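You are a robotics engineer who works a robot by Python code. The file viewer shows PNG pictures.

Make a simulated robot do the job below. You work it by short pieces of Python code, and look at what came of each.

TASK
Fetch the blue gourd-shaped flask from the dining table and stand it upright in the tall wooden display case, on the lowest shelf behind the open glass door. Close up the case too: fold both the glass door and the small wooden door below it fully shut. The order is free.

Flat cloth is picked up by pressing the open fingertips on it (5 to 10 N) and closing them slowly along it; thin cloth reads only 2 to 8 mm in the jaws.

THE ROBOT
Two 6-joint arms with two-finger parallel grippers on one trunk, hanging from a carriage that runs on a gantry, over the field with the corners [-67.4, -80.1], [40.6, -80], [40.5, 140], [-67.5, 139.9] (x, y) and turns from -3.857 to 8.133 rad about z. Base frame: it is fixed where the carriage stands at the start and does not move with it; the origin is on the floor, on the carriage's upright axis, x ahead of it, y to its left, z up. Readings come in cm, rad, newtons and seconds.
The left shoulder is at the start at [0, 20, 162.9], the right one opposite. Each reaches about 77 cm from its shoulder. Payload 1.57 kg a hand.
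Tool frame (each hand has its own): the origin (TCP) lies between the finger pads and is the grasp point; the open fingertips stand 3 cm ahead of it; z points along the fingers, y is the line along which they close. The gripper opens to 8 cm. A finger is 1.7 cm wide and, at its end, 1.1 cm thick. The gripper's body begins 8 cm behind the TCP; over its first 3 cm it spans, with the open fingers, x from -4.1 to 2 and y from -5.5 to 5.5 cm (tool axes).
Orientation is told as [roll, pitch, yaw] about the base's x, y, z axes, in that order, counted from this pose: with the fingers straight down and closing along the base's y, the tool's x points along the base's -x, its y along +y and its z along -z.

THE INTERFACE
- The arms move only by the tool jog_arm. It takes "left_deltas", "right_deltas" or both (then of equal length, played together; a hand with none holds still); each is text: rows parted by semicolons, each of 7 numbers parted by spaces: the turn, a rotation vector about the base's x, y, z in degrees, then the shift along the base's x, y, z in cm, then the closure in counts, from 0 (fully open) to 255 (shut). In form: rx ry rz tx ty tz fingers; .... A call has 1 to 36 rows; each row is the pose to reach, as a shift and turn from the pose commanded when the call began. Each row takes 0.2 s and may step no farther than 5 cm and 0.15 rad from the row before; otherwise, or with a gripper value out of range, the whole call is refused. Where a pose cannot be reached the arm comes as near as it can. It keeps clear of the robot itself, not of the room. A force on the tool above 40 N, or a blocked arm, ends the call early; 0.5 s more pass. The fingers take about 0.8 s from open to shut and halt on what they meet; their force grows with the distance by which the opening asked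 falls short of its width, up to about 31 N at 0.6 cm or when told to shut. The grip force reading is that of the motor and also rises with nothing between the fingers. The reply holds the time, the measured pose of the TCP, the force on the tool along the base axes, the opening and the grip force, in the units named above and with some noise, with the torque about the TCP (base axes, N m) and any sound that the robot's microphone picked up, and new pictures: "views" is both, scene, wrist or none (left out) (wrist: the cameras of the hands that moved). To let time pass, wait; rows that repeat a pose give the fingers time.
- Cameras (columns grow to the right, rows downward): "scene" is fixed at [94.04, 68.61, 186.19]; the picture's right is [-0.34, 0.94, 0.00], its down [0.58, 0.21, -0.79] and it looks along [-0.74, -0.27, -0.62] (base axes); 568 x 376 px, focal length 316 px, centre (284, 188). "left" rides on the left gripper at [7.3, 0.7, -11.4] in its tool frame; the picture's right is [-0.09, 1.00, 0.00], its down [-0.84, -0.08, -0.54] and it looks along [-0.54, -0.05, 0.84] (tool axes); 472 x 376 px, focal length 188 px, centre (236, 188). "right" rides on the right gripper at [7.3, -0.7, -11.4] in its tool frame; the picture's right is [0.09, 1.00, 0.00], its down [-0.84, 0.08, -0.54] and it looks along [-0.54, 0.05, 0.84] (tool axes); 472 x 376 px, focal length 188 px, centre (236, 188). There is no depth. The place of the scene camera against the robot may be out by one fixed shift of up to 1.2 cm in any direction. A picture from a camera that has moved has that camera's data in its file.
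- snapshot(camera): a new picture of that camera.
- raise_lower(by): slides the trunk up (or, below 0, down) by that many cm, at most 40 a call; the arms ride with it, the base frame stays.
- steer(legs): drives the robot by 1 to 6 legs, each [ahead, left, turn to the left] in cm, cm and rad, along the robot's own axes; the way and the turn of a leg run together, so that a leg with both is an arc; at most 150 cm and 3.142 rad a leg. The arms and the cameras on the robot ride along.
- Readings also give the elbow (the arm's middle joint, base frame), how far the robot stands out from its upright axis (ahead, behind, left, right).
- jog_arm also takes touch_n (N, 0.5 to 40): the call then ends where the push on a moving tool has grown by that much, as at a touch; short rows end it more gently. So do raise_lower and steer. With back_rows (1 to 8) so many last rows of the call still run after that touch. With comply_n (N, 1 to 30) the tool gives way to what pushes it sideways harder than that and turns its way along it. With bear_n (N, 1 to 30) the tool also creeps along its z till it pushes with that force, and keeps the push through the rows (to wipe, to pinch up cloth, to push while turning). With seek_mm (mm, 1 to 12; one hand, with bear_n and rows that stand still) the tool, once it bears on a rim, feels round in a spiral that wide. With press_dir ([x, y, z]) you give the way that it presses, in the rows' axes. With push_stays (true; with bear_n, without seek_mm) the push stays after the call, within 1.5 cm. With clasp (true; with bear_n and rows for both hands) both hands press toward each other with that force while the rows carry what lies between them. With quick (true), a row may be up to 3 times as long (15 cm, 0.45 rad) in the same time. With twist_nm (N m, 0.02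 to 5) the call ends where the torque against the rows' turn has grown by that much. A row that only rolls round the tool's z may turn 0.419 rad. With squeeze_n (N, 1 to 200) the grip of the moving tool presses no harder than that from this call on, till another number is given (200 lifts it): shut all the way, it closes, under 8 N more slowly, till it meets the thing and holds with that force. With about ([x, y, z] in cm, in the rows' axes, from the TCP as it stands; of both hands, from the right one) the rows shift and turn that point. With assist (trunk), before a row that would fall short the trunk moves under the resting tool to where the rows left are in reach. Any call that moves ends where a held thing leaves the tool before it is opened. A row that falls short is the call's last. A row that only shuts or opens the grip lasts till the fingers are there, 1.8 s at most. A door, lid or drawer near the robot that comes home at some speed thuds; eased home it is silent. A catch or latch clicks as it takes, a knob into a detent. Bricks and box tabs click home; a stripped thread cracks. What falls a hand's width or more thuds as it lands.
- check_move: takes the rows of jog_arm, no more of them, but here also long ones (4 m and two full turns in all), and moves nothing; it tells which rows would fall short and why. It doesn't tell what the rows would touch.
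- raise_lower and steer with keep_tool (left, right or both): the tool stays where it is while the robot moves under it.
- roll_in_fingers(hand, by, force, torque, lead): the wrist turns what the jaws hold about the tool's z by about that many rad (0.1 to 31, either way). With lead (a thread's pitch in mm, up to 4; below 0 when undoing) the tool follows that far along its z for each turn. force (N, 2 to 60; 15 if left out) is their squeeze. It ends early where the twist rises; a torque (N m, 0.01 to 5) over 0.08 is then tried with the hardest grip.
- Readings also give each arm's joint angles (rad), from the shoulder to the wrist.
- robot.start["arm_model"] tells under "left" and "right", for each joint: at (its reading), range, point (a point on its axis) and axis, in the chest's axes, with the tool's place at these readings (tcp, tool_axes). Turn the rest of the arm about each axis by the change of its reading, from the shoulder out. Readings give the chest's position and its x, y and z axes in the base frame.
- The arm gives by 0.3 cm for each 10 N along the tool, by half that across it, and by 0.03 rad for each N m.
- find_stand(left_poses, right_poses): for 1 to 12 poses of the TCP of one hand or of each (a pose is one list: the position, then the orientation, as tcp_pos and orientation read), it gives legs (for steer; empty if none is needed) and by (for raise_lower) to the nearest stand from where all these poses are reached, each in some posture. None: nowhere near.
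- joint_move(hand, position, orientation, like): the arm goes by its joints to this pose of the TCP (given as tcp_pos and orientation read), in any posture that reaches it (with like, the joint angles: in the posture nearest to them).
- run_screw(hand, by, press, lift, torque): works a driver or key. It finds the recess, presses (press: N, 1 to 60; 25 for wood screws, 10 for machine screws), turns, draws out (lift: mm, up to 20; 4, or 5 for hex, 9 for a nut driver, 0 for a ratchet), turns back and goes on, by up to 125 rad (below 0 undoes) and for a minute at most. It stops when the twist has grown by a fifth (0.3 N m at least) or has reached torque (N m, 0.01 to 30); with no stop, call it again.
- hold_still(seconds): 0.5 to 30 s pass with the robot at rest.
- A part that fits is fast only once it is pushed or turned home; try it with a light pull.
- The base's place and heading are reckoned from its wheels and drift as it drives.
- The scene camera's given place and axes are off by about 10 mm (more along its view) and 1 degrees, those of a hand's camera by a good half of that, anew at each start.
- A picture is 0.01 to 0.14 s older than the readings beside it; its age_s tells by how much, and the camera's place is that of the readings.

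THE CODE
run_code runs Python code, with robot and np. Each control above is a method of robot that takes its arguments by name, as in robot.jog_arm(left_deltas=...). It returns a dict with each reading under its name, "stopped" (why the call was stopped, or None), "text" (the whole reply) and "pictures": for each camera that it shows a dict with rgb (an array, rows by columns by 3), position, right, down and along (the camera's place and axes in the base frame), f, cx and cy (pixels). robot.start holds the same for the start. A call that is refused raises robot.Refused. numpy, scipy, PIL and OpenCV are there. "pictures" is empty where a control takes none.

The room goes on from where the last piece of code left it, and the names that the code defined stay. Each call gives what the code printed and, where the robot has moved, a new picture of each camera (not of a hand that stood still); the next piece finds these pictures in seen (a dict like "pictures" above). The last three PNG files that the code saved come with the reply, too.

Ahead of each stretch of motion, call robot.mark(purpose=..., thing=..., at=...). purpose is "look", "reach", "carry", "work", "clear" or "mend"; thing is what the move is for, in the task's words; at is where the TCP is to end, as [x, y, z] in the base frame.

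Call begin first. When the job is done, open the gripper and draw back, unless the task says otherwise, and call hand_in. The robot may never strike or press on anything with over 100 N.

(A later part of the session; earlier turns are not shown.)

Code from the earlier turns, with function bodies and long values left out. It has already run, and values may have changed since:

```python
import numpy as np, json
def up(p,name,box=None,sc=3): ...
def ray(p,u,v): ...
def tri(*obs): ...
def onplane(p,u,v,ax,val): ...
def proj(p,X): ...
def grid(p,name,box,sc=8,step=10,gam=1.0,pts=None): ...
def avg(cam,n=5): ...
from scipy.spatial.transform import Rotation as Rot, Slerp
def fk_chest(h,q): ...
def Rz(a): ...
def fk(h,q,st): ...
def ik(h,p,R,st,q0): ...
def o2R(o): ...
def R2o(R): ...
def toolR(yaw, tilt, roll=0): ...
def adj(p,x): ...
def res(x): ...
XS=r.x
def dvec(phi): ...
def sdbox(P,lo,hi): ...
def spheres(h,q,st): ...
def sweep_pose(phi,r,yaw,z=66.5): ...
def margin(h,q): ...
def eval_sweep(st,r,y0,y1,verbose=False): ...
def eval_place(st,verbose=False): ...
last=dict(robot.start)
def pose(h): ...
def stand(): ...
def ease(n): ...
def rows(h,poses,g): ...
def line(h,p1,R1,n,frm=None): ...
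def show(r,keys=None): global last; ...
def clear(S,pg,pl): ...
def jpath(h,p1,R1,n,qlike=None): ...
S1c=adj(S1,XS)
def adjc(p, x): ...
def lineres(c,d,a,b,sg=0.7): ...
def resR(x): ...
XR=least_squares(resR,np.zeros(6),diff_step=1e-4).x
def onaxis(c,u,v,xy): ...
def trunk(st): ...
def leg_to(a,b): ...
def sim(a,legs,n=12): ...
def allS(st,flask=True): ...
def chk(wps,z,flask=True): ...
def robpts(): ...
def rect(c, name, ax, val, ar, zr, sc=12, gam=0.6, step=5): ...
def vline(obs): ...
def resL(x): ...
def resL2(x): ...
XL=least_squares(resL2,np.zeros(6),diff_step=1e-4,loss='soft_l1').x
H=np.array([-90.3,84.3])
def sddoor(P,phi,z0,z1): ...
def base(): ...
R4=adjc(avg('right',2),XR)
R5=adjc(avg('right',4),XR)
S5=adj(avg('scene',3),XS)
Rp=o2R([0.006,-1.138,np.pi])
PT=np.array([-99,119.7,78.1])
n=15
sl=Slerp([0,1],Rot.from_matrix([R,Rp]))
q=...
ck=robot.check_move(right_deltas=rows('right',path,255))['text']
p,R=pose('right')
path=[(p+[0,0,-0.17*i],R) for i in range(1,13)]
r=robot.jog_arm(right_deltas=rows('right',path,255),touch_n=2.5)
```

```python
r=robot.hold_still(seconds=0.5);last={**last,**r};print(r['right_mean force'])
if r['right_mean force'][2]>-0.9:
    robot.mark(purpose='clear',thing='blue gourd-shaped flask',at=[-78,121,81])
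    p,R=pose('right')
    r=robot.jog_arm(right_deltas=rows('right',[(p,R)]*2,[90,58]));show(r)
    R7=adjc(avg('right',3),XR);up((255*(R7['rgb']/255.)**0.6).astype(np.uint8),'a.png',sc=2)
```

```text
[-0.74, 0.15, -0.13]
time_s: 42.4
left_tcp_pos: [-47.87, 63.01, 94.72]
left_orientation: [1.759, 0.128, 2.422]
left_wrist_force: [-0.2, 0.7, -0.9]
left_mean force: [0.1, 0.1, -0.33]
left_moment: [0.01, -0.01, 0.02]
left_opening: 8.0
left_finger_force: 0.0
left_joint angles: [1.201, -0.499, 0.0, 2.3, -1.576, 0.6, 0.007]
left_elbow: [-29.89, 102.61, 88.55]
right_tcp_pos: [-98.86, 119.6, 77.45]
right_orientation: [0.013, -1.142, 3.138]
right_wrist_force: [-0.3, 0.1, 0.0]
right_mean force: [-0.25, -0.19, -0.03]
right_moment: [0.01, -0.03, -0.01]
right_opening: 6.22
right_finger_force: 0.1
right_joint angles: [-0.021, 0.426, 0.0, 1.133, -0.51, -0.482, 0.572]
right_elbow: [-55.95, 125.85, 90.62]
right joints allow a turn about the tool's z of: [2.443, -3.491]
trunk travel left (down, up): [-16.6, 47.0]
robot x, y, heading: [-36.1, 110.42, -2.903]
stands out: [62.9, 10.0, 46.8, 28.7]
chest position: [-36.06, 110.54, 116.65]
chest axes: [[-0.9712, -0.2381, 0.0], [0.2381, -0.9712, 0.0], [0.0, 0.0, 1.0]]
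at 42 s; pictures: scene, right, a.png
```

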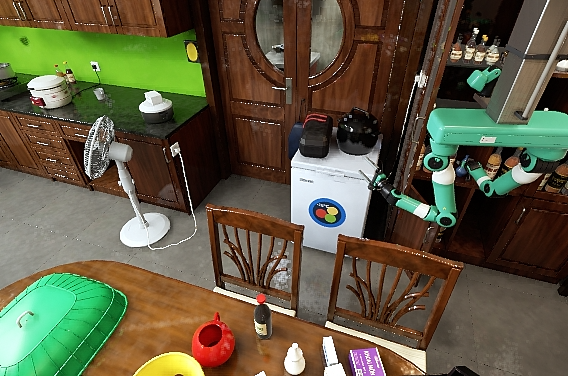

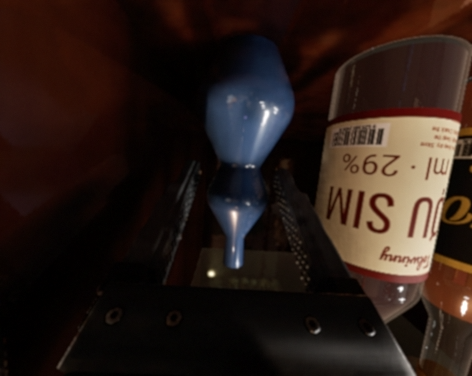

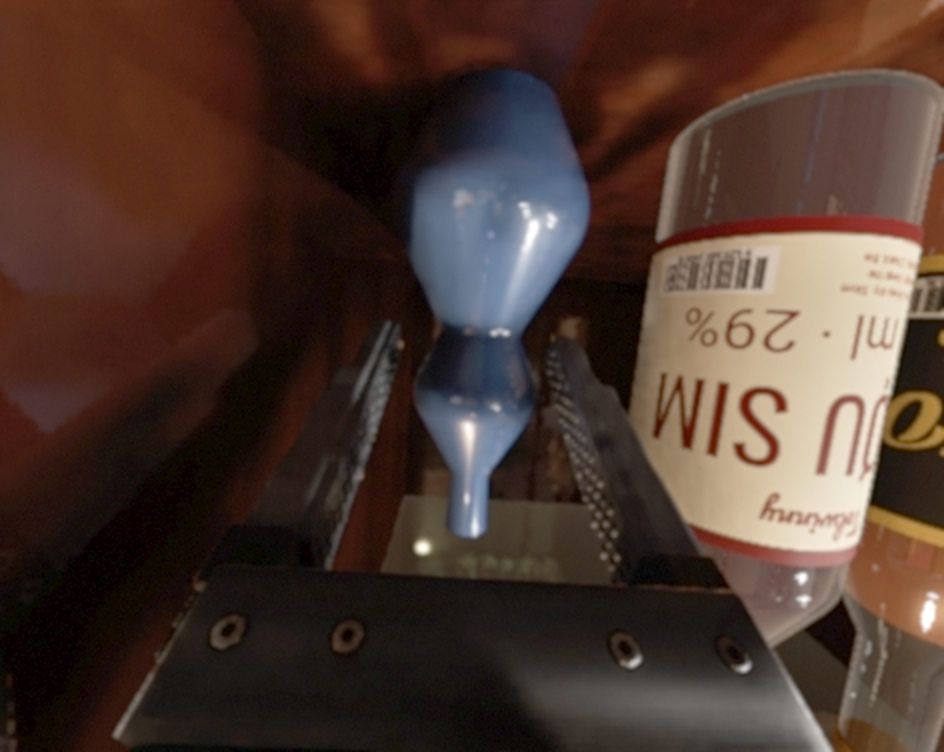

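```python
ZD=67.3
def sweep_pose(phi,r,yaw,z=None):
    u,n=dvec(phi);tip=np.r_[H+r*u+1.6*n,ZD if z is None else z];R=toolR(yaw,90,90);return tip-3*R[:,2],R
def eval_sweep(st,r,y0,y1,verbose=False,qR=None):
    q=np.array([1.5,0.2,0,1.2,-1.5,1.5,0]);worst=0;m={};j1=0;j4=9;j6=9;j6m=0
    for phi in(97,90,82,75,60,45,30,15,0,-4):
        p,R=sweep_pose(phi,r,y1+(y0-y1)*phi/90);q,e=ik('left',p,R,st,q)
        c=clear(np.r_[spheres('left',q,st),trunk(st)],min(max(phi,0),90),min(max(phi,0),60))
        for k,v in c.items(): m[k]=min(m.get(k,999),v)
        worst=max(worst,e);j1=max(j1,q[0]);j4=min(j4,q[3]);j6=min(j6,q[5]);j6m=max(j6m,q[5])
        if verbose: print(phi,p.round(1),q.round(2),round(e,2),c)
    return np.round([worst,j1,j4,j6,j6m],2),m
def stL(sx,sy,z,hd): return [sx+20*np.sin(hd),sy-20*np.cos(hd),z,hd]
for sx,sy,z,hd,r_,y0,y1 in[(-31,91,101.5,2.62,29,142,155),(-31,91,101.5,2.62,32,142,155),(-31,90,101.5,2.6,30,145,150),(-32,92,101.5,2.65,30,145,152),(-30.5,88,101.5,2.55,30,145,148),(-31,94,101.5,2.68,30,145,155)]:
    st=stL(sx,sy,z,hd);print(np.round(st,2),r_,*eval_sweep(st,r_,y0,y1))
eval_sweep(stL(-31,91,101.5,2.62),30,144,152,True)
```

```text
[-21.03 108.34 101.5    2.62] 29 [0.   1.72 0.9  0.16 1.88] {'glass': 4.1, 'low': 6.5, 'case': 8.9, 'chair': 20.3, 'frz': 10.8, 'table': 50.6}
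[-21.03 108.34 101.5    2.62] 32 [0.   1.82 0.79 0.07 1.98] {'glass': 4.1, 'low': 6.2, 'case': 8.7, 'chair': 18.3, 'frz': 13.7, 'table': 48.3}
[-20.69 107.14 101.5    2.6 ] 30 [0.   1.78 0.8  0.21 1.85] {'glass': 3.5, 'low': 5.2, 'case': 7.6, 'chair': 18.9, 'frz': 12.7, 'table': 48.9}
[-22.56 109.63 101.5    2.65] 30 [0.   1.78 0.96 0.21 1.91] {'glass': 3.5, 'low': 5.6, 'case': 8.1, 'chair': 20.1, 'frz': 12.7, 'table': 50.1}
[-19.35 104.6  101.5    2.55] 30 [0.   1.78 0.64 0.21 1.81] {'glass': 3.5, 'low': 4.6, 'case': 7.1, 'chair': 17.6, 'frz': 12.7, 'table': 47.7}
[-22.09 111.91 101.5    2.68] 30 [0.   1.74 0.94 0.2  1.9 ] {'glass': 3.5, 'low': 6.4, 'case': 8.8, 'chair': 19.9, 'frz': 12.6, 'table': 49.9}
97 [-58.3  77.3  67.3] [ 1.76  0.07  0.    1.47 -1.58  1.88 -0.04] 0.0 {'glass': 5.7, 'low': 22.0, 'case': 40.3, 'chair': 20.3, 'frz': 12.4, 'table': 51.3}
90 [-57.9  80.9  67.3] [ 1.74 -0.06  0.    1.62 -1.58  1.84 -0.02] 0.0 {'glass': 3.7, 'low': 20.2, 'case': 39.3, 'chair': 20.3, 'frz': 13.0, 'table': 51.3}
82 [-57.9  85.2  67.3] [ 1.67 -0.2   0.    1.75 -1.57  1.76 -0.02] 0.0 {'glass': 5.2, 'low': 19.2, 'case': 38.1, 'chair': 20.3, 'frz': 14.0, 'table': 51.3}
75 [-58.4  88.8  67.3] [ 1.56 -0.3   0.    1.83 -1.57  1.64 -0.04] 0.0 {'glass': 6.2, 'low': 16.1, 'case': 36.9, 'chair': 20.3, 'frz': 15.2, 'table': 51.3}
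60 [-61.   96.3  67.3] [ 1.09 -0.44  0.    1.92 -1.53  1.15 -0.09] 0.0 {'glass': 4.5, 'low': 8.5, 'case': 34.0, 'chair': 19.7, 'frz': 18.6, 'table': 49.7}
45 [-65.4 102.8  67.3] [ 0.53 -0.37  0.    1.88 -1.48  0.57 -0.11] 0.0 {'glass': 6.6, 'low': 10.1, 'case': 29.9, 'chair': 20.1, 'frz': 22.4, 'table': 50.1}
30 [-71.3 108.   67.3] [ 0.27 -0.17  0.    1.72 -1.51  0.28 -0.07] 0.0 {'glass': 10.9, 'low': 10.9, 'case': 24.3, 'chair': 20.3, 'frz': 26.3, 'table': 51.3}
15 [-78.4 111.4  67.3] [ 0.2   0.09  0.    1.44 -1.36  0.19 -0.22] 0.0 {'glass': 10.5, 'low': 10.5, 'case': 17.5, 'chair': 20.3, 'frz': 29.7, 'table': 51.3}
0 [-86.1 112.9  67.3] [ 0.21  0.38  0.    1.02 -0.81  0.25 -0.78] 0.0 {'glass': 7.6, 'low': 7.7, 'case': 10.1, 'chair': 20.3, 'frz': 29.7, 'table': 51.3}
-4 [-88.1 112.9  67.3] [ 0.22  0.48  0.    0.85 -0.66  0.3  -0.93] 0.0 {'glass': 5.6, 'low': 5.7, 'case': 8.1, 'chair': 20.3, 'frz': 29.4, 'table': 51.3}
at 42 s; pictures: none, as the robot has not moved
```

```python
STD=stL(-31,91,101.5,2.62);print(eval_sweep(STD,30,144,144))
st=stand();dz=st[2]-101.5
pL,RL=sweep_pose(100,30,144);pL=pL+[0,0,dz]
n=18
pathL,qL,e=jpath('left',pL,RL,n);print(qL.round(2),e)
p,R=pose('right');C=Rz(st[3]);pE=np.array(st[:3])+C@np.array([34,-17,-36.]);RE=C@toolR(5,66);print(pE.round(1))
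sl=Slerp([0,1],Rot.from_matrix([R,RE]));pathR=[];gR=[]
for t in ease(n):
    u=np.clip((t-0.35)/0.65,0,1);u=u*u*(3-2*u)
    pathR.append((np.array([p[0]+(pE[0]-p[0])*t,p[1]+(pE[1]-p[1])*u,p[2]+(pE[2]-p[2])*t]),sl(u).as_matrix()));gR.append(58*(1-np.clip((t-0.55)/0.3,0,1)))
q=np.array(last['left_joint angles']);q2=np.array(last['right_joint angles'])
for (P,RR),(P2,RR2) in list(zip(pathL,pathR))[1::3]:
    q,e=ik('left',P,RR,st,q);q2,e2=ik('right',P2,RR2,st,q2);print(P.round(1),q.round(2),round(e,2),clear(spheres('left',q,st),90,60)['glass'],'|',P2.round(1),q2.round(2),round(e2,2))
kw=dict(left_deltas=rows('left',pathL,np.linspace(5,96,n)),right_deltas=rows('right',pathR,gR))
ck=robot.check_move(**kw)['text'];print(ck)
if ck.startswith('every'):
    robot.mark(purpose='clear',thing='blue gourd-shaped flask',at=pE.round(1).tolist())
    r=robot.jog_arm(**kw);show(r)
    R8=adjc(avg('right',3),XR);L8=adjc(avg('left',3),XL)
    rect(R8,'a.png',0,-91.4,(80,145),(55,105),sc=16)
    rect(L8,'b.png',1,83.3,(-92,-40),(50,95),sc=20,gam=0.7)
```

```text
(array([0.  , 1.77, 0.73, 0.4 , 1.87]), {'glass': 3.6, 'low': 3.6, 'case': 6.1, 'chair': 20.3, 'frz': 12.5, 'table': 50.7})
[ 1.02  0.11  0.    1.41 -1.59  1.89 -0.05] 1.5975817392229903e-05
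[-73.1 119.   80.6]
[-48.7  63.1  94. ] [ 1.19 -0.48  0.    2.27 -1.57  0.64 -0.  ] 0.0 7.1 | [-98.1 119.6  77.5] [-0.03  0.39  0.    1.2  -0.5  -0.51  0.56] 0.0
[-52.6  64.1  90.9] [ 1.17 -0.39  0.    2.14 -1.58  0.83 -0.01] 0.0 7.0 | [-94.3 119.6  78. ] [-0.06  0.25  0.    1.43 -0.47 -0.61  0.52] 0.0
[-57.2  66.9  86.7] [ 1.13 -0.25  0.    1.93 -1.58  1.13 -0.02] 0.0 6.6 | [-88.2 119.6  78.8] [-0.11  0.06  0.    1.72 -0.47 -0.71  0.52] 0.0
[-59.6  70.9  83.7] [ 1.08 -0.09  0.    1.7  -1.58  1.47 -0.03] 0.0 6.1 | [-81.6 119.3  79.6] [-0.1  -0.17  0.    1.99 -0.25 -0.7   0.27] 0.0
[-59.4  74.2  82.5] [ 1.04  0.04  0.    1.51 -1.59  1.74 -0.04] 0.0 5.9 | [-76.1 119.   80.3] [-0.06 -0.35  0.    2.16  0.   -0.66 -0.  ] 0.0
[-58.7  75.7  82.4] [ 1.02  0.11  0.    1.42 -1.59  1.88 -0.05] 0.0 5.5 | [-73.3 119.   80.6] [-0.08 -0.44  0.    2.24  0.01 -0.64 -0.01] 0.0
every row is in reach
time_s: 46.5
left_tcp_pos: [-58.55, 75.59, 82.53]
left_orientation: [1.571, 0.0, 0.943]
left_wrist_force: [-0.2, 0.5, 0.8]
left_moment: [0.0, -0.02, 0.01]
left_opening: 4.98
left_finger_force: 0.1
left_joint angles: [1.025, 0.113, 0.0, 1.412, -1.587, 1.89, -0.047]
left_elbow: [-33.39, 84.76, 87.2]
right_tcp_pos: [-73.26, 119.1, 80.56]
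right_orientation: [0.001, -1.15, -2.816]
right_wrist_force: [-0.9, 0.4, -0.4]
right_moment: [-0.01, -0.03, 0.02]
right_opening: 7.82
right_finger_force: 0.0
right_joint angles: [-0.08, -0.442, 0.0, 2.236, 0.007, -0.644, -0.007]
right_elbow: [-31.29, 133.25, 87.75]
left joints allow a turn about the tool's z of: [2.967, -2.967]
right joints allow a turn about the tool's z of: [2.967, -2.967]
trunk travel left (down, up): [-16.6, 47.0]
robot x, y, heading: [-36.1, 110.42, -2.903]
stands out: [37.6, 15.6, 50.6, 26.8]
chest position: [-36.06, 110.54, 116.65]
chest axes: [[-0.9712, -0.2382, 0.0], [0.2382, -0.9712, 0.0], [0.0, 0.0, 1.0]]
at 46 s; pictures: scene, right, left, a.png, b.png
```

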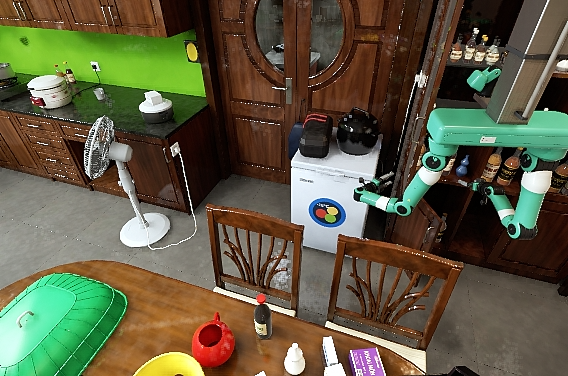

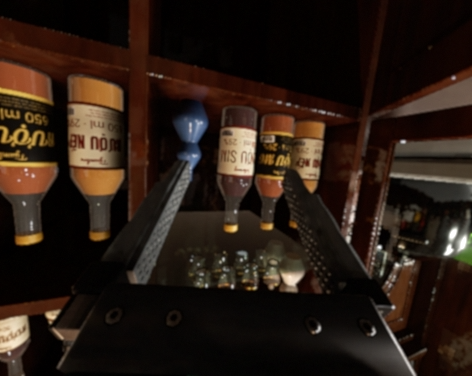

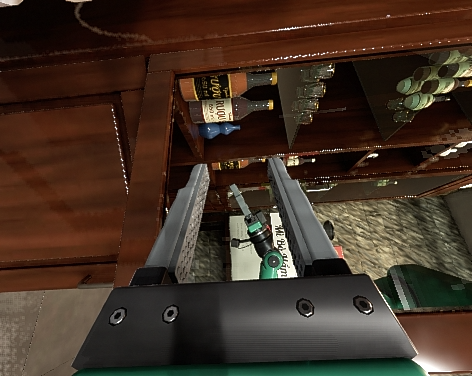

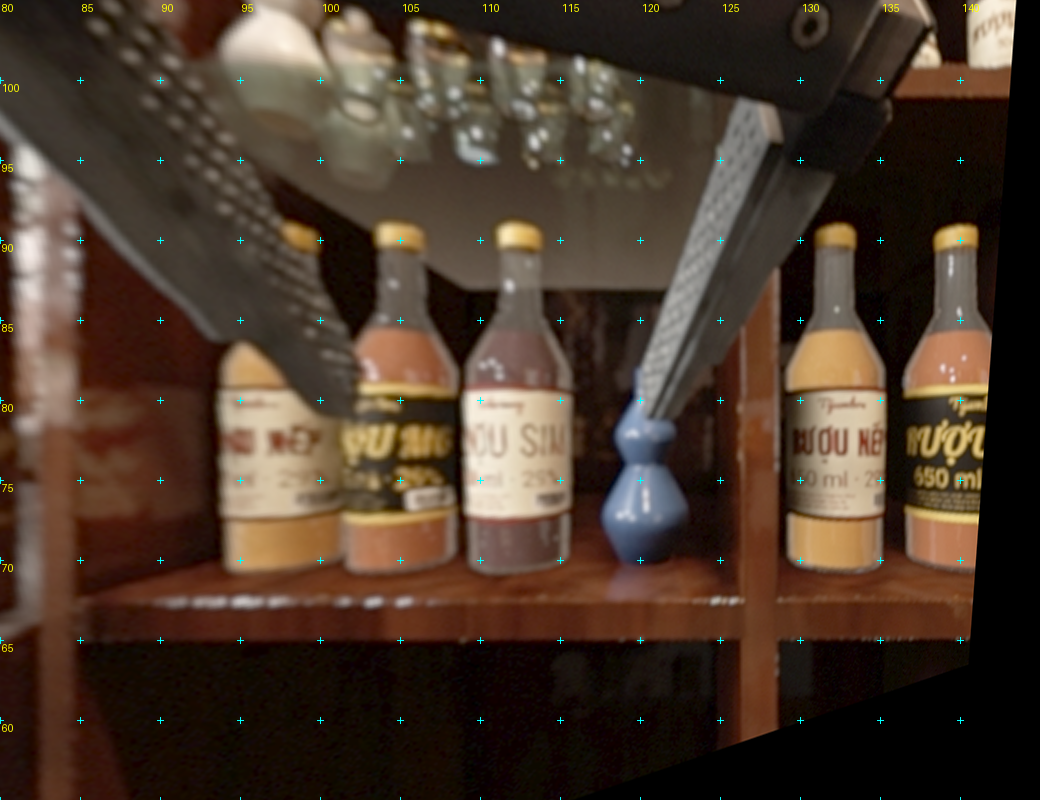

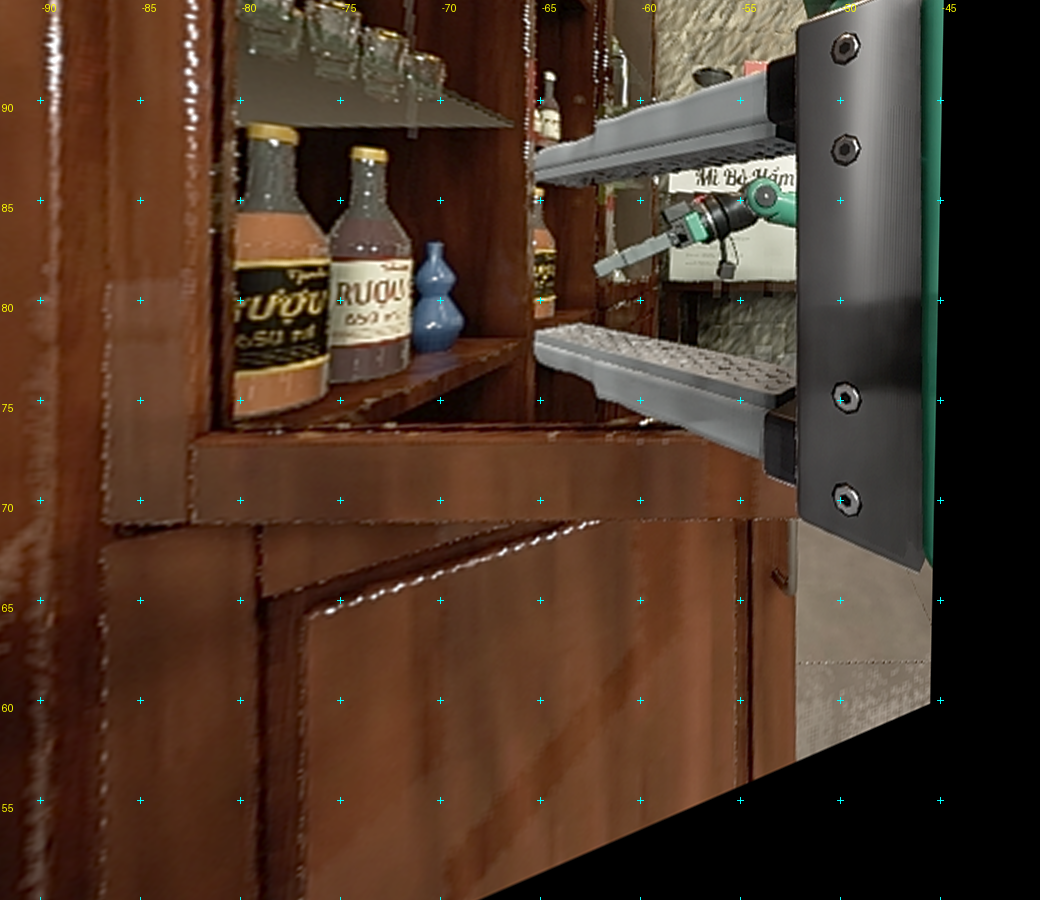

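```python
leg=leg_to(base(),(STD[0],STD[1],STD[3]));print(leg)
m={};q=np.array(last['left_joint angles']);pl,Rl=pose('left')
for x in sim(base(),[leg],6):
    st=[x[0],x[1],116.65,x[2]];q,e=ik('left',pl,Rl,st,q)
    print(np.round(st,2),q.round(2),round(e,2),clear(np.r_[spheres('left',q,st),spheres('right',last['right_joint angles'],st),trunk(st)],90,60))
robot.mark(purpose='reach',thing='glass door and small wooden door',at=sweep_pose(100,30,144)[0].round(1).tolist())
r=robot.steer(legs=[leg],keep_tool='left');show(r)
st=stand();dz=pose('left')[0][2]-67.8;st[2]-=dz;c=clear(allS(st,False),90,60);print(dz,c)
if not r['stopped'] and c['glass']>3:
    r=robot.raise_lower(by=-float(dz));show(r)
L9=adjc(avg('left',3),XL);S9=adj(avg('scene',3),XS)
rect(L9,'b.png',1,83.3,(-92,-40),(50,95),sc=20,gam=0.7)
```

```text
[-15.58037788317012, -0.06755633887028209, -0.7601853071795861]
[-33.55 110.88 116.65   3.25] [ 1.15  0.11  0.    1.41 -1.59  1.89 -0.05] 0.0 {'glass': 5.4, 'low': 20.3, 'case': 27.8, 'chair': 29.4, 'frz': 12.3, 'table': 58.4}
[-30.95 111.02 116.65   3.13] [ 1.28  0.11  0.    1.41 -1.59  1.89 -0.05] 0.0 {'glass': 5.5, 'low': 22.2, 'case': 31.6, 'chair': 29.3, 'frz': 12.3, 'table': 53.2}
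[-28.36 110.83 116.65   3.  ] [ 1.4   0.12  0.    1.41 -1.59  1.89 -0.05] 0.0 {'glass': 5.6, 'low': 24.6, 'case': 33.8, 'chair': 25.6, 'frz': 12.3, 'table': 48.0}
[-25.82 110.31 116.65   2.87] [ 1.53  0.12  0.    1.41 -1.59  1.89 -0.05] 0.0 {'glass': 5.6, 'low': 27.1, 'case': 36.3, 'chair': 21.1, 'frz': 12.3, 'table': 42.8}
[-23.36 109.48 116.65   2.75] [ 1.65  0.12  0.    1.41 -1.59  1.88 -0.05] 0.0 {'glass': 5.7, 'low': 29.2, 'case': 39.1, 'chair': 16.5, 'frz': 12.3, 'table': 37.7}
[-21.02 108.34 116.65   2.62] [ 1.78  0.12  0.    1.41 -1.59  1.88 -0.05] 0.0 {'glass': 5.7, 'low': 29.2, 'case': 40.7, 'chair': 11.9, 'frz': 12.3, 'table': 32.9}
time_s: 53.1
left_tcp_pos: [-58.26, 75.39, 82.47]
left_orientation: [1.57, 0.001, 0.953]
left_wrist_force: [0.3, -0.4, 0.1]
left_moment: [0.01, 0.04, -0.02]
left_opening: 4.98
left_finger_force: 0.0
left_joint angles: [1.772, 0.122, 0.0, 1.4, -1.587, 1.881, -0.051]
left_elbow: [-32.91, 84.42, 86.68]
right_tcp_pos: [-42.7, 140.1, 80.48]
right_orientation: [0.001, -1.148, 2.719]
right_wrist_force: [0.0, 0.8, 0.3]
right_moment: [0.02, -0.01, 0.02]
right_opening: 7.82
right_finger_force: 0.1
right_joint angles: [-0.08, -0.443, 0.0, 2.236, 0.007, -0.644, -0.007]
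right_elbow: [-2.39, 122.14, 87.27]
trunk travel left (down, up): [-16.6, 47.0]
robot x, y, heading: [-20.97, 108.71, 2.634]
stands out: [37.6, 15.5, 58.4, 26.8]
chest position: [-21.2, 108.74, 116.57]
chest axes: [[-0.8737, 0.4865, 0.0002], [-0.4865, -0.8737, 0.0], [0.0002, -0.0001, 1.0]]
14.670000000000002 {'glass': 5.0, 'low': 19.0, 'case': 30.5, 'chair': 12.6, 'frz': 11.2, 'table': 31.5}
time_s: 55.6
left_tcp_pos: [-58.39, 75.42, 67.98]
left_orientation: [1.57, 0.001, 0.953]
left_wrist_force: [-0.4, 0.1, 0.1]
left_moment: [0.02, 0.02, 0.0]
left_opening: 4.98
left_finger_force: 0.0
left_joint angles: [1.772, 0.122, 0.0, 1.4, -1.587, 1.881, -0.051]
left_elbow: [-32.96, 84.48, 72.2]
right_tcp_pos: [-42.68, 140.21, 65.86]
right_orientation: [0.0, -1.147, 2.716]
right_wrist_force: [0.0, 0.2, 0.1]
right_moment: [0.02, 0.02, -0.01]
right_opening: 7.82
right_finger_force: 0.1
right_joint angles: [-0.08, -0.442, 0.0, 2.236, 0.007, -0.646, -0.007]
right_elbow: [-2.3, 122.03, 73.17]
trunk travel left (down, up): [-1.9, 61.7]
robot x, y, heading: [-20.96, 108.71, 2.634]
stands out: [37.6, 15.6, 58.4, 26.8]
chest position: [-21.05, 108.67, 102.02]
chest axes: [[-0.8736, 0.4866, 0.0], [-0.4866, -0.8736, 0.0], [0.0, 0.0, 1.0]]
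at 56 s; pictures: scene, right, left, b.png
```

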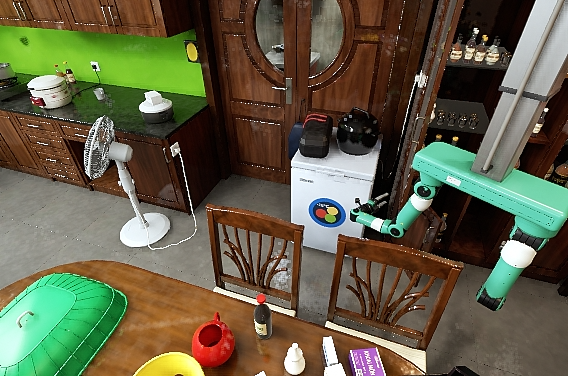

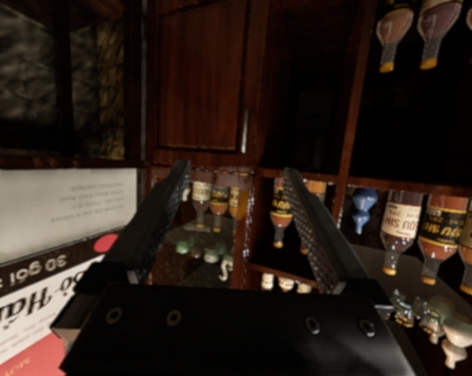

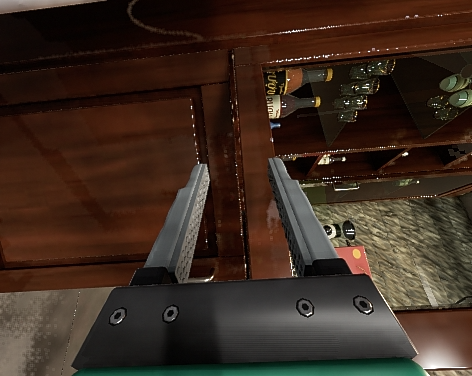

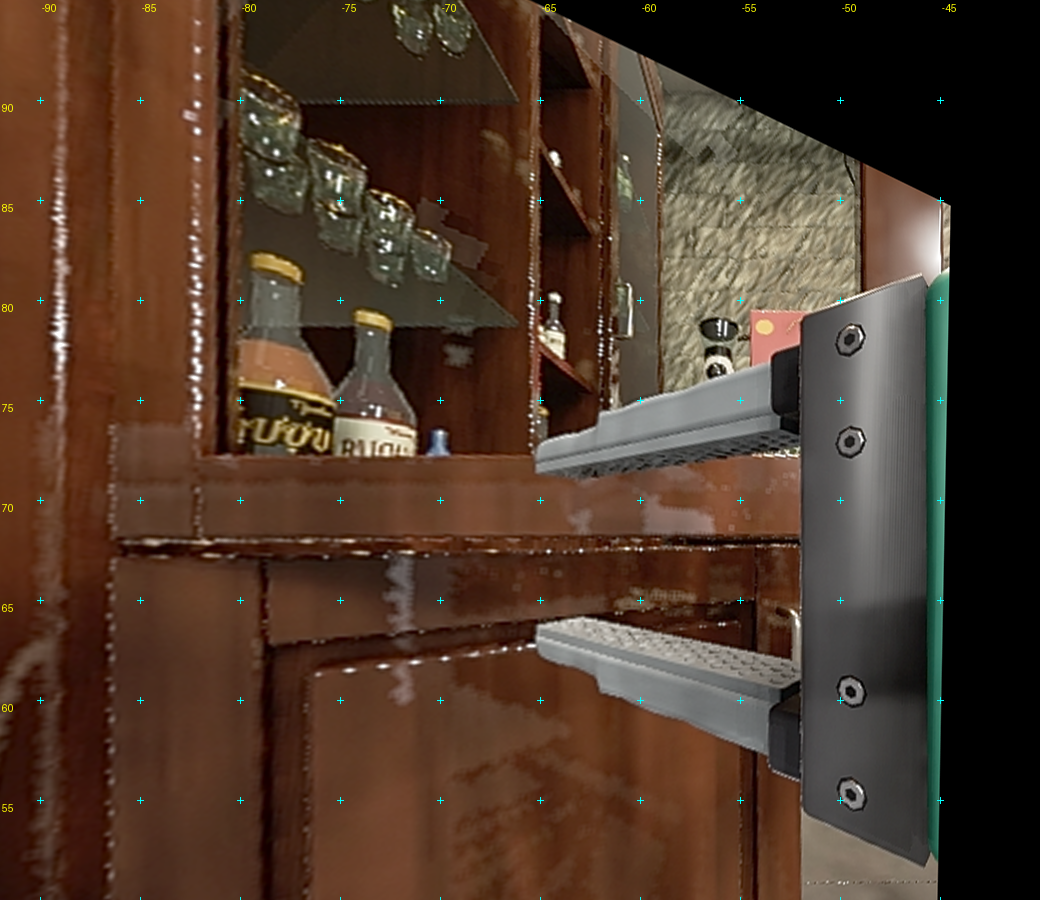

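```python
def tochest(c,st):
    C=Rz(st[3]).T;q=dict(c);q['position']=C@(np.array(c['position'])-np.array(st[:3]))
    for k in('right','down','along'): q[k]=C@c[k]
    return q
A=tochest(S1c,[0.05,0.03,131.99,0]);B=tochest(S5,[-36.05,110.54,116.66,np.arctan2(-0.2381,-0.9712)]);Cc=tochest(S9,stand())
box=[(x,y,z) for x in(20,25,30) for y in(0,8) for z in(25,)]
grid(B,'a.png',(450,40,540,130),10,pts=[proj(B,x) for x in box])
grid(A,'b.png',(115,40,205,130),10,pts=[proj(A,x) for x in box])
grid(Cc,'c.png',(400,60,568,240),6,pts=[proj(Cc,x) for x in box])
print([ (x,proj(A,x).round(),proj(B,x).round()) for x in box])
```

```text
[((20, 0, 25), array([147.,  77.]), array([492.,  81.])), ((20, 8, 25), array([170.,  79.]), array([471.,  81.])), ((25, 0, 25), array([136.,  82.]), array([487.,  77.])), ((25, 8, 25), array([159.,  85.]), array([467.,  77.])), ((30, 0, 25), array([123.,  88.]), array([482.,  73.])), ((30, 8, 25), array([147.,  91.]), array([463.,  73.]))]
at 56 s; pictures: a.png, b.png, c.png
```

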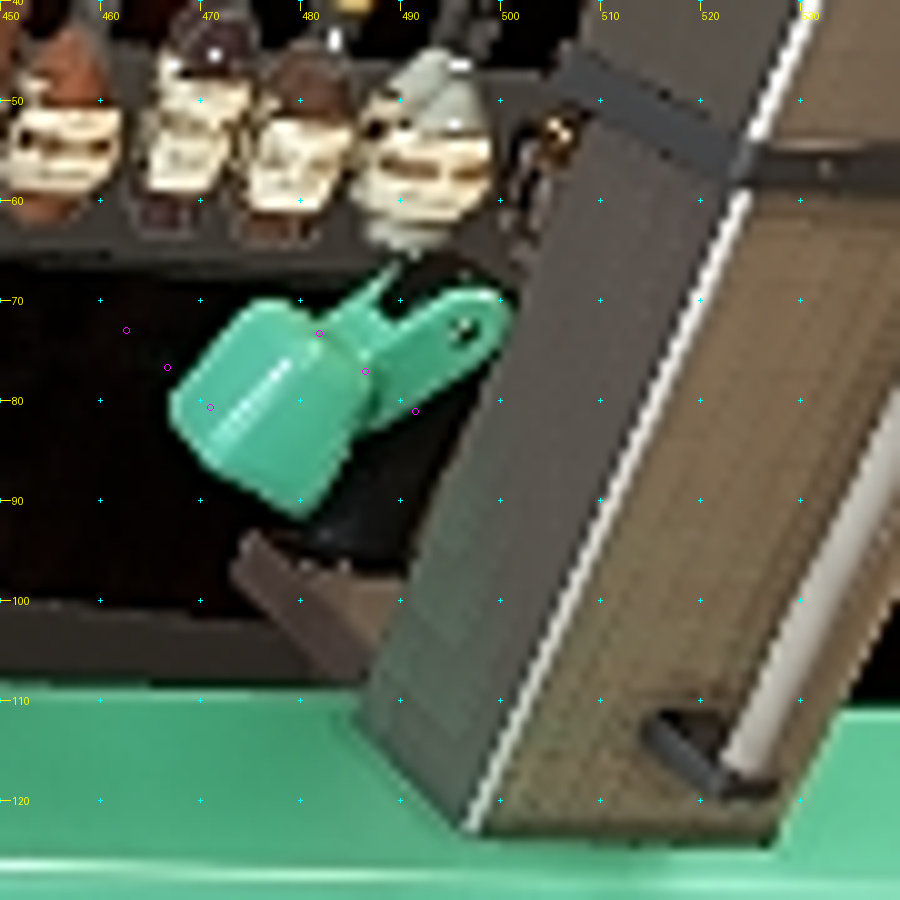

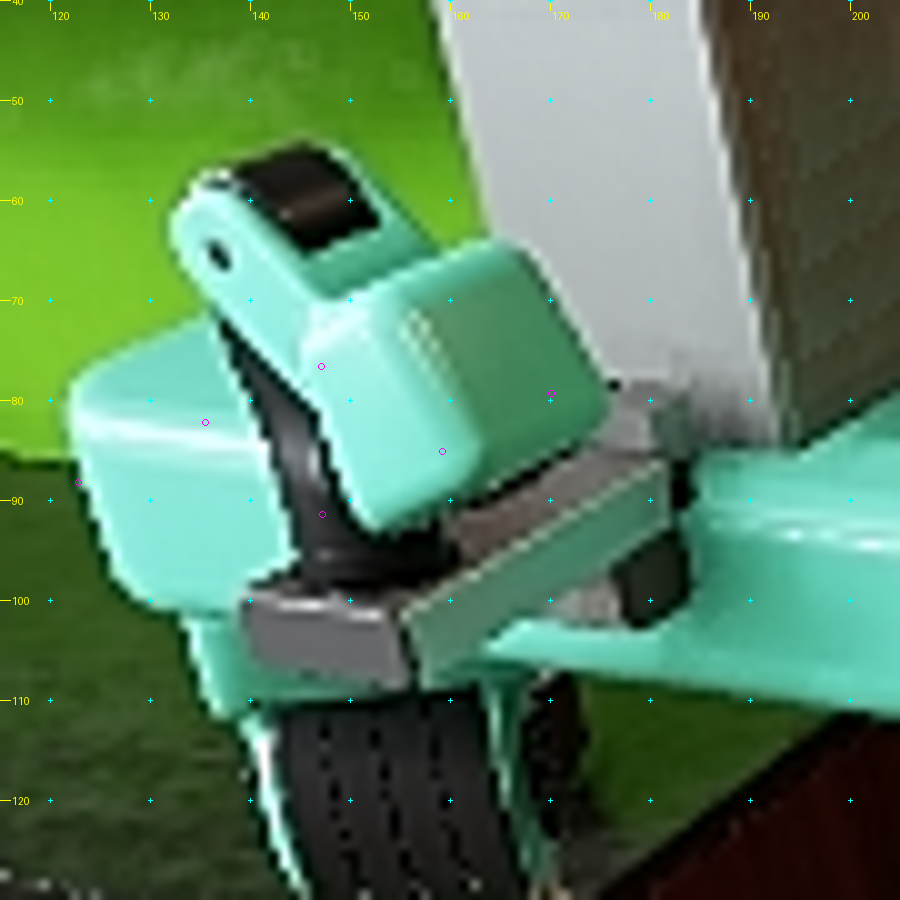

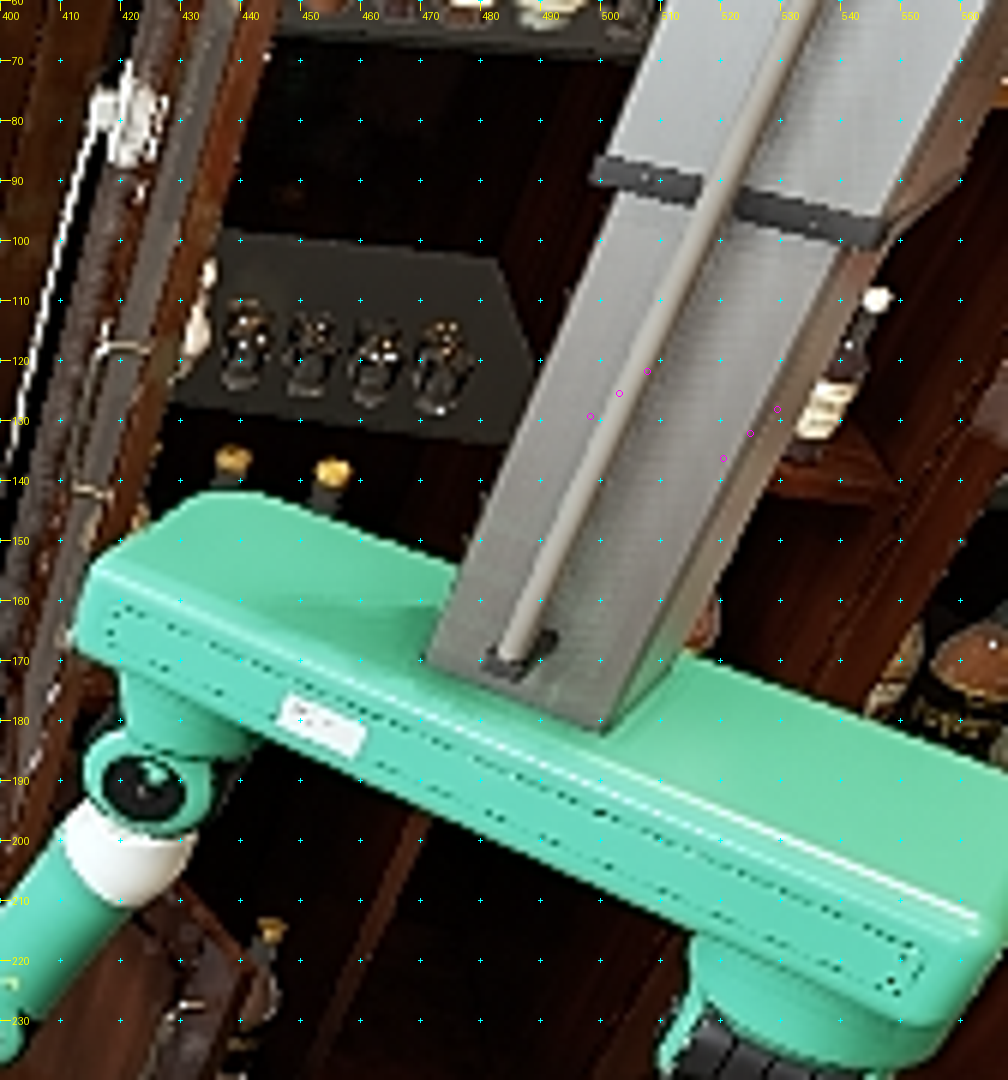

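```python
ZD=67.6
n=36;w=np.interp(np.arange(n),[0,2,6,9,14,28,35],[0.5,1,0.8,0.9,1.5,1.5,0.4]);ph=100-np.cumsum(w)/w.sum()*91
p,R=pose('left');p0=sweep_pose(100,30,144)[0];sl=Slerp([0,1],Rot.from_matrix([R,toolR(144,90,90)]));path=[]
for i,f in enumerate(ph):
    k=min(1,(i+1)/4);path.append((sweep_pose(f,30,144)[0]+(p-p0)*(1-k),sl(k).as_matrix()))
print(ph.round(0))
kw=dict(left_deltas=rows('left',path,116))
ck=robot.check_move(**kw)['text'];print(ck)
if ck.startswith('every'):
    robot.mark(purpose='work',thing='glass door and small wooden door',at=sweep_pose(0,30,144)[0].round(1).tolist())
    r=robot.jog_arm(**kw,views='both');show(r)
    L10=adjc(avg('left',3),XL);S10=adj(avg('scene',3),XS);R10=adjc(avg('right',3),XR)
    up((255*(L10['rgb']/255.)**0.7).astype(np.uint8),'a.png',sc=3)
    up((255*(np.rot90(R10['rgb'],2)/255.)**0.6).astype(np.uint8),'b.png',sc=2)
```

```text
[99. 97. 95. 93. 91. 89. 87. 86. 84. 82. 80. 77. 74. 71. 68. 65. 62. 58.
 55. 52. 48. 45. 42. 39. 35. 32. 29. 26. 22. 19. 17. 15. 13. 11. 10.  9.]
every row is in reach
time_s: 63.1
left_tcp_pos: [-81.53, 111.93, 67.43]
left_orientation: [1.571, 0.001, 0.943]
left_wrist_force: [0.3, 0.5, 0.5]
left_moment: [-0.02, -0.02, -0.05]
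left_opening: 4.41
left_finger_force: 0.1
left_joint angles: [0.283, 0.236, 0.0, 1.227, -1.319, 0.415, -0.272]
left_elbow: [-40.85, 93.42, 73.34]
right_tcp_pos: [-42.68, 140.22, 65.81]
right_orientation: [0.001, -1.149, 2.719]
right_wrist_force: [-1.0, -0.2, -0.3]
right_moment: [-0.02, -0.01, -0.01]
right_opening: 7.82
right_finger_force: 0.0
right_joint angles: [-0.08, -0.443, 0.0, 2.234, 0.007, -0.642, -0.007]
right_elbow: [-2.3, 122.03, 73.17]
left joints allow a turn about the tool's z of: [2.618, -3.316]
trunk travel left (down, up): [-1.9, 61.7]
robot x, y, heading: [-20.96, 108.71, 2.634]
stands out: [57.4, 15.6, 37.8, 26.8]
chest position: [-21.06, 108.67, 102.02]
chest axes: [[-0.8736, 0.4866, 0.0001], [-0.4866, -0.8736, 0.0], [0.0001, 0.0, 1.0]]
at 63 s; pictures: scene, left, a.png, b.png
```

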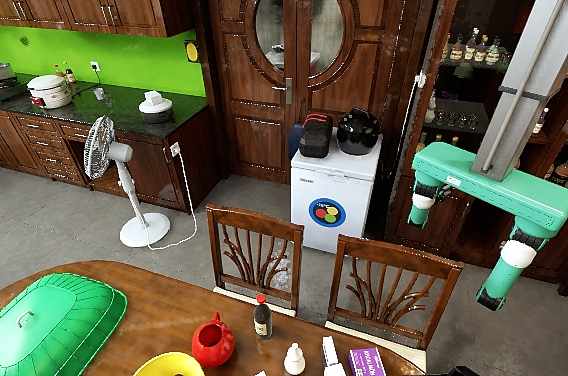

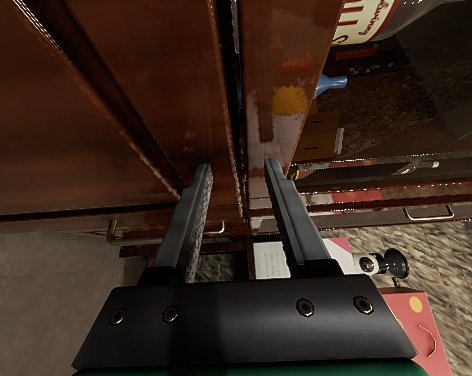

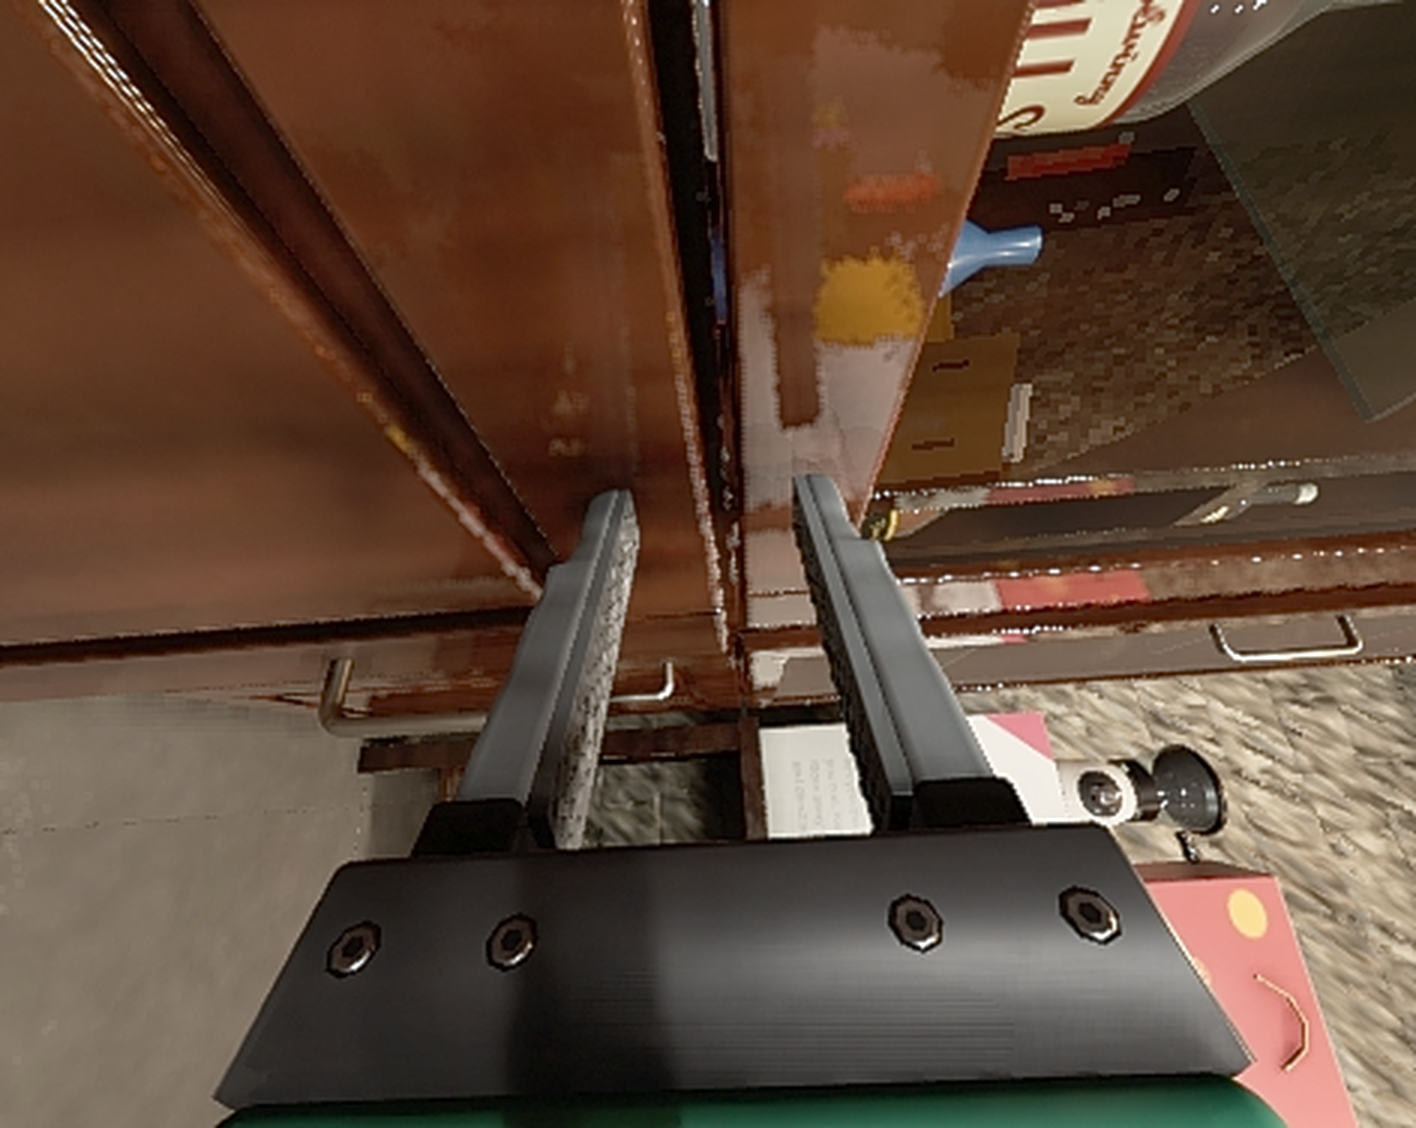

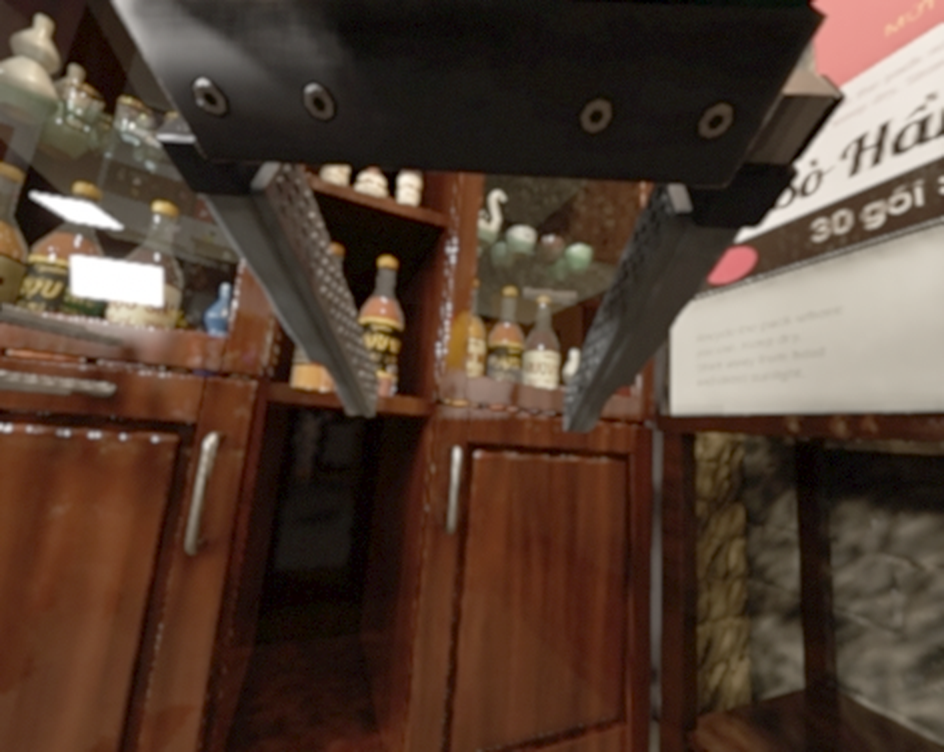

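```python
p,R=pose('left')
path=[(p+np.array([-0.35*i,0.03*i,0]),R) for i in range(1,21)]
kw=dict(left_deltas=rows('left',path,116))
ck=robot.check_move(**kw)['text'];print(ck)
r=robot.jog_arm(**kw,touch_n=10);show(r)
L11=adjc(avg('left',3),XL);S11=adj(avg('scene',3),XS);R11=adjc(avg('right',3),XR)
up((255*(L11['rgb']/255.)**0.7).astype(np.uint8),'a.png',sc=3)
rect(R11,'b.png',0,-89.3,(100,200),(30,100),sc=11)
```

```text
every row is in reach
time_s: 66.5
left_tcp_pos: [-85.18, 112.16, 67.39]
left_orientation: [1.57, 0.0, 0.937]
left_wrist_force: [2.8, -0.7, -1.6]
left_moment: [0.02, 0.02, -0.07]
left_opening: 4.37
left_finger_force: 0.1
left_joint angles: [0.302, 0.389, 0.0, 0.984, -1.162, 0.468, -0.45]
left_elbow: [-45.26, 94.31, 75.08]
right_tcp_pos: [-42.49, 140.27, 65.91]
right_orientation: [0.001, -1.147, 2.719]
right_wrist_force: [0.9, 0.2, -0.6]
right_moment: [0.01, 0.0, -0.03]
right_opening: 7.82
right_finger_force: 0.0
right_joint angles: [-0.08, -0.443, 0.0, 2.234, 0.007, -0.644, -0.007]
right_elbow: [-2.3, 122.03, 73.17]
left joints allow a turn about the tool's z of: [2.443, -3.491]
trunk travel left (down, up): [-2.0, 61.6]
robot x, y, heading: [-20.97, 108.71, 2.634]
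stands out: [60.6, 15.7, 39.5, 26.8]
chest position: [-21.17, 108.68, 101.95]
chest axes: [[-0.8736, 0.4866, -0.0008], [-0.4866, -0.8736, -0.0003], [-0.0008, 0.0001, 1.0]]
heard: click, click
stopped in row 14 (left hand): the force on the tool changed by as much as was asked; the commanded pose now lies on the row's line, as far along as the tool got
at 66 s; pictures: scene, left, a.png, b.png
```

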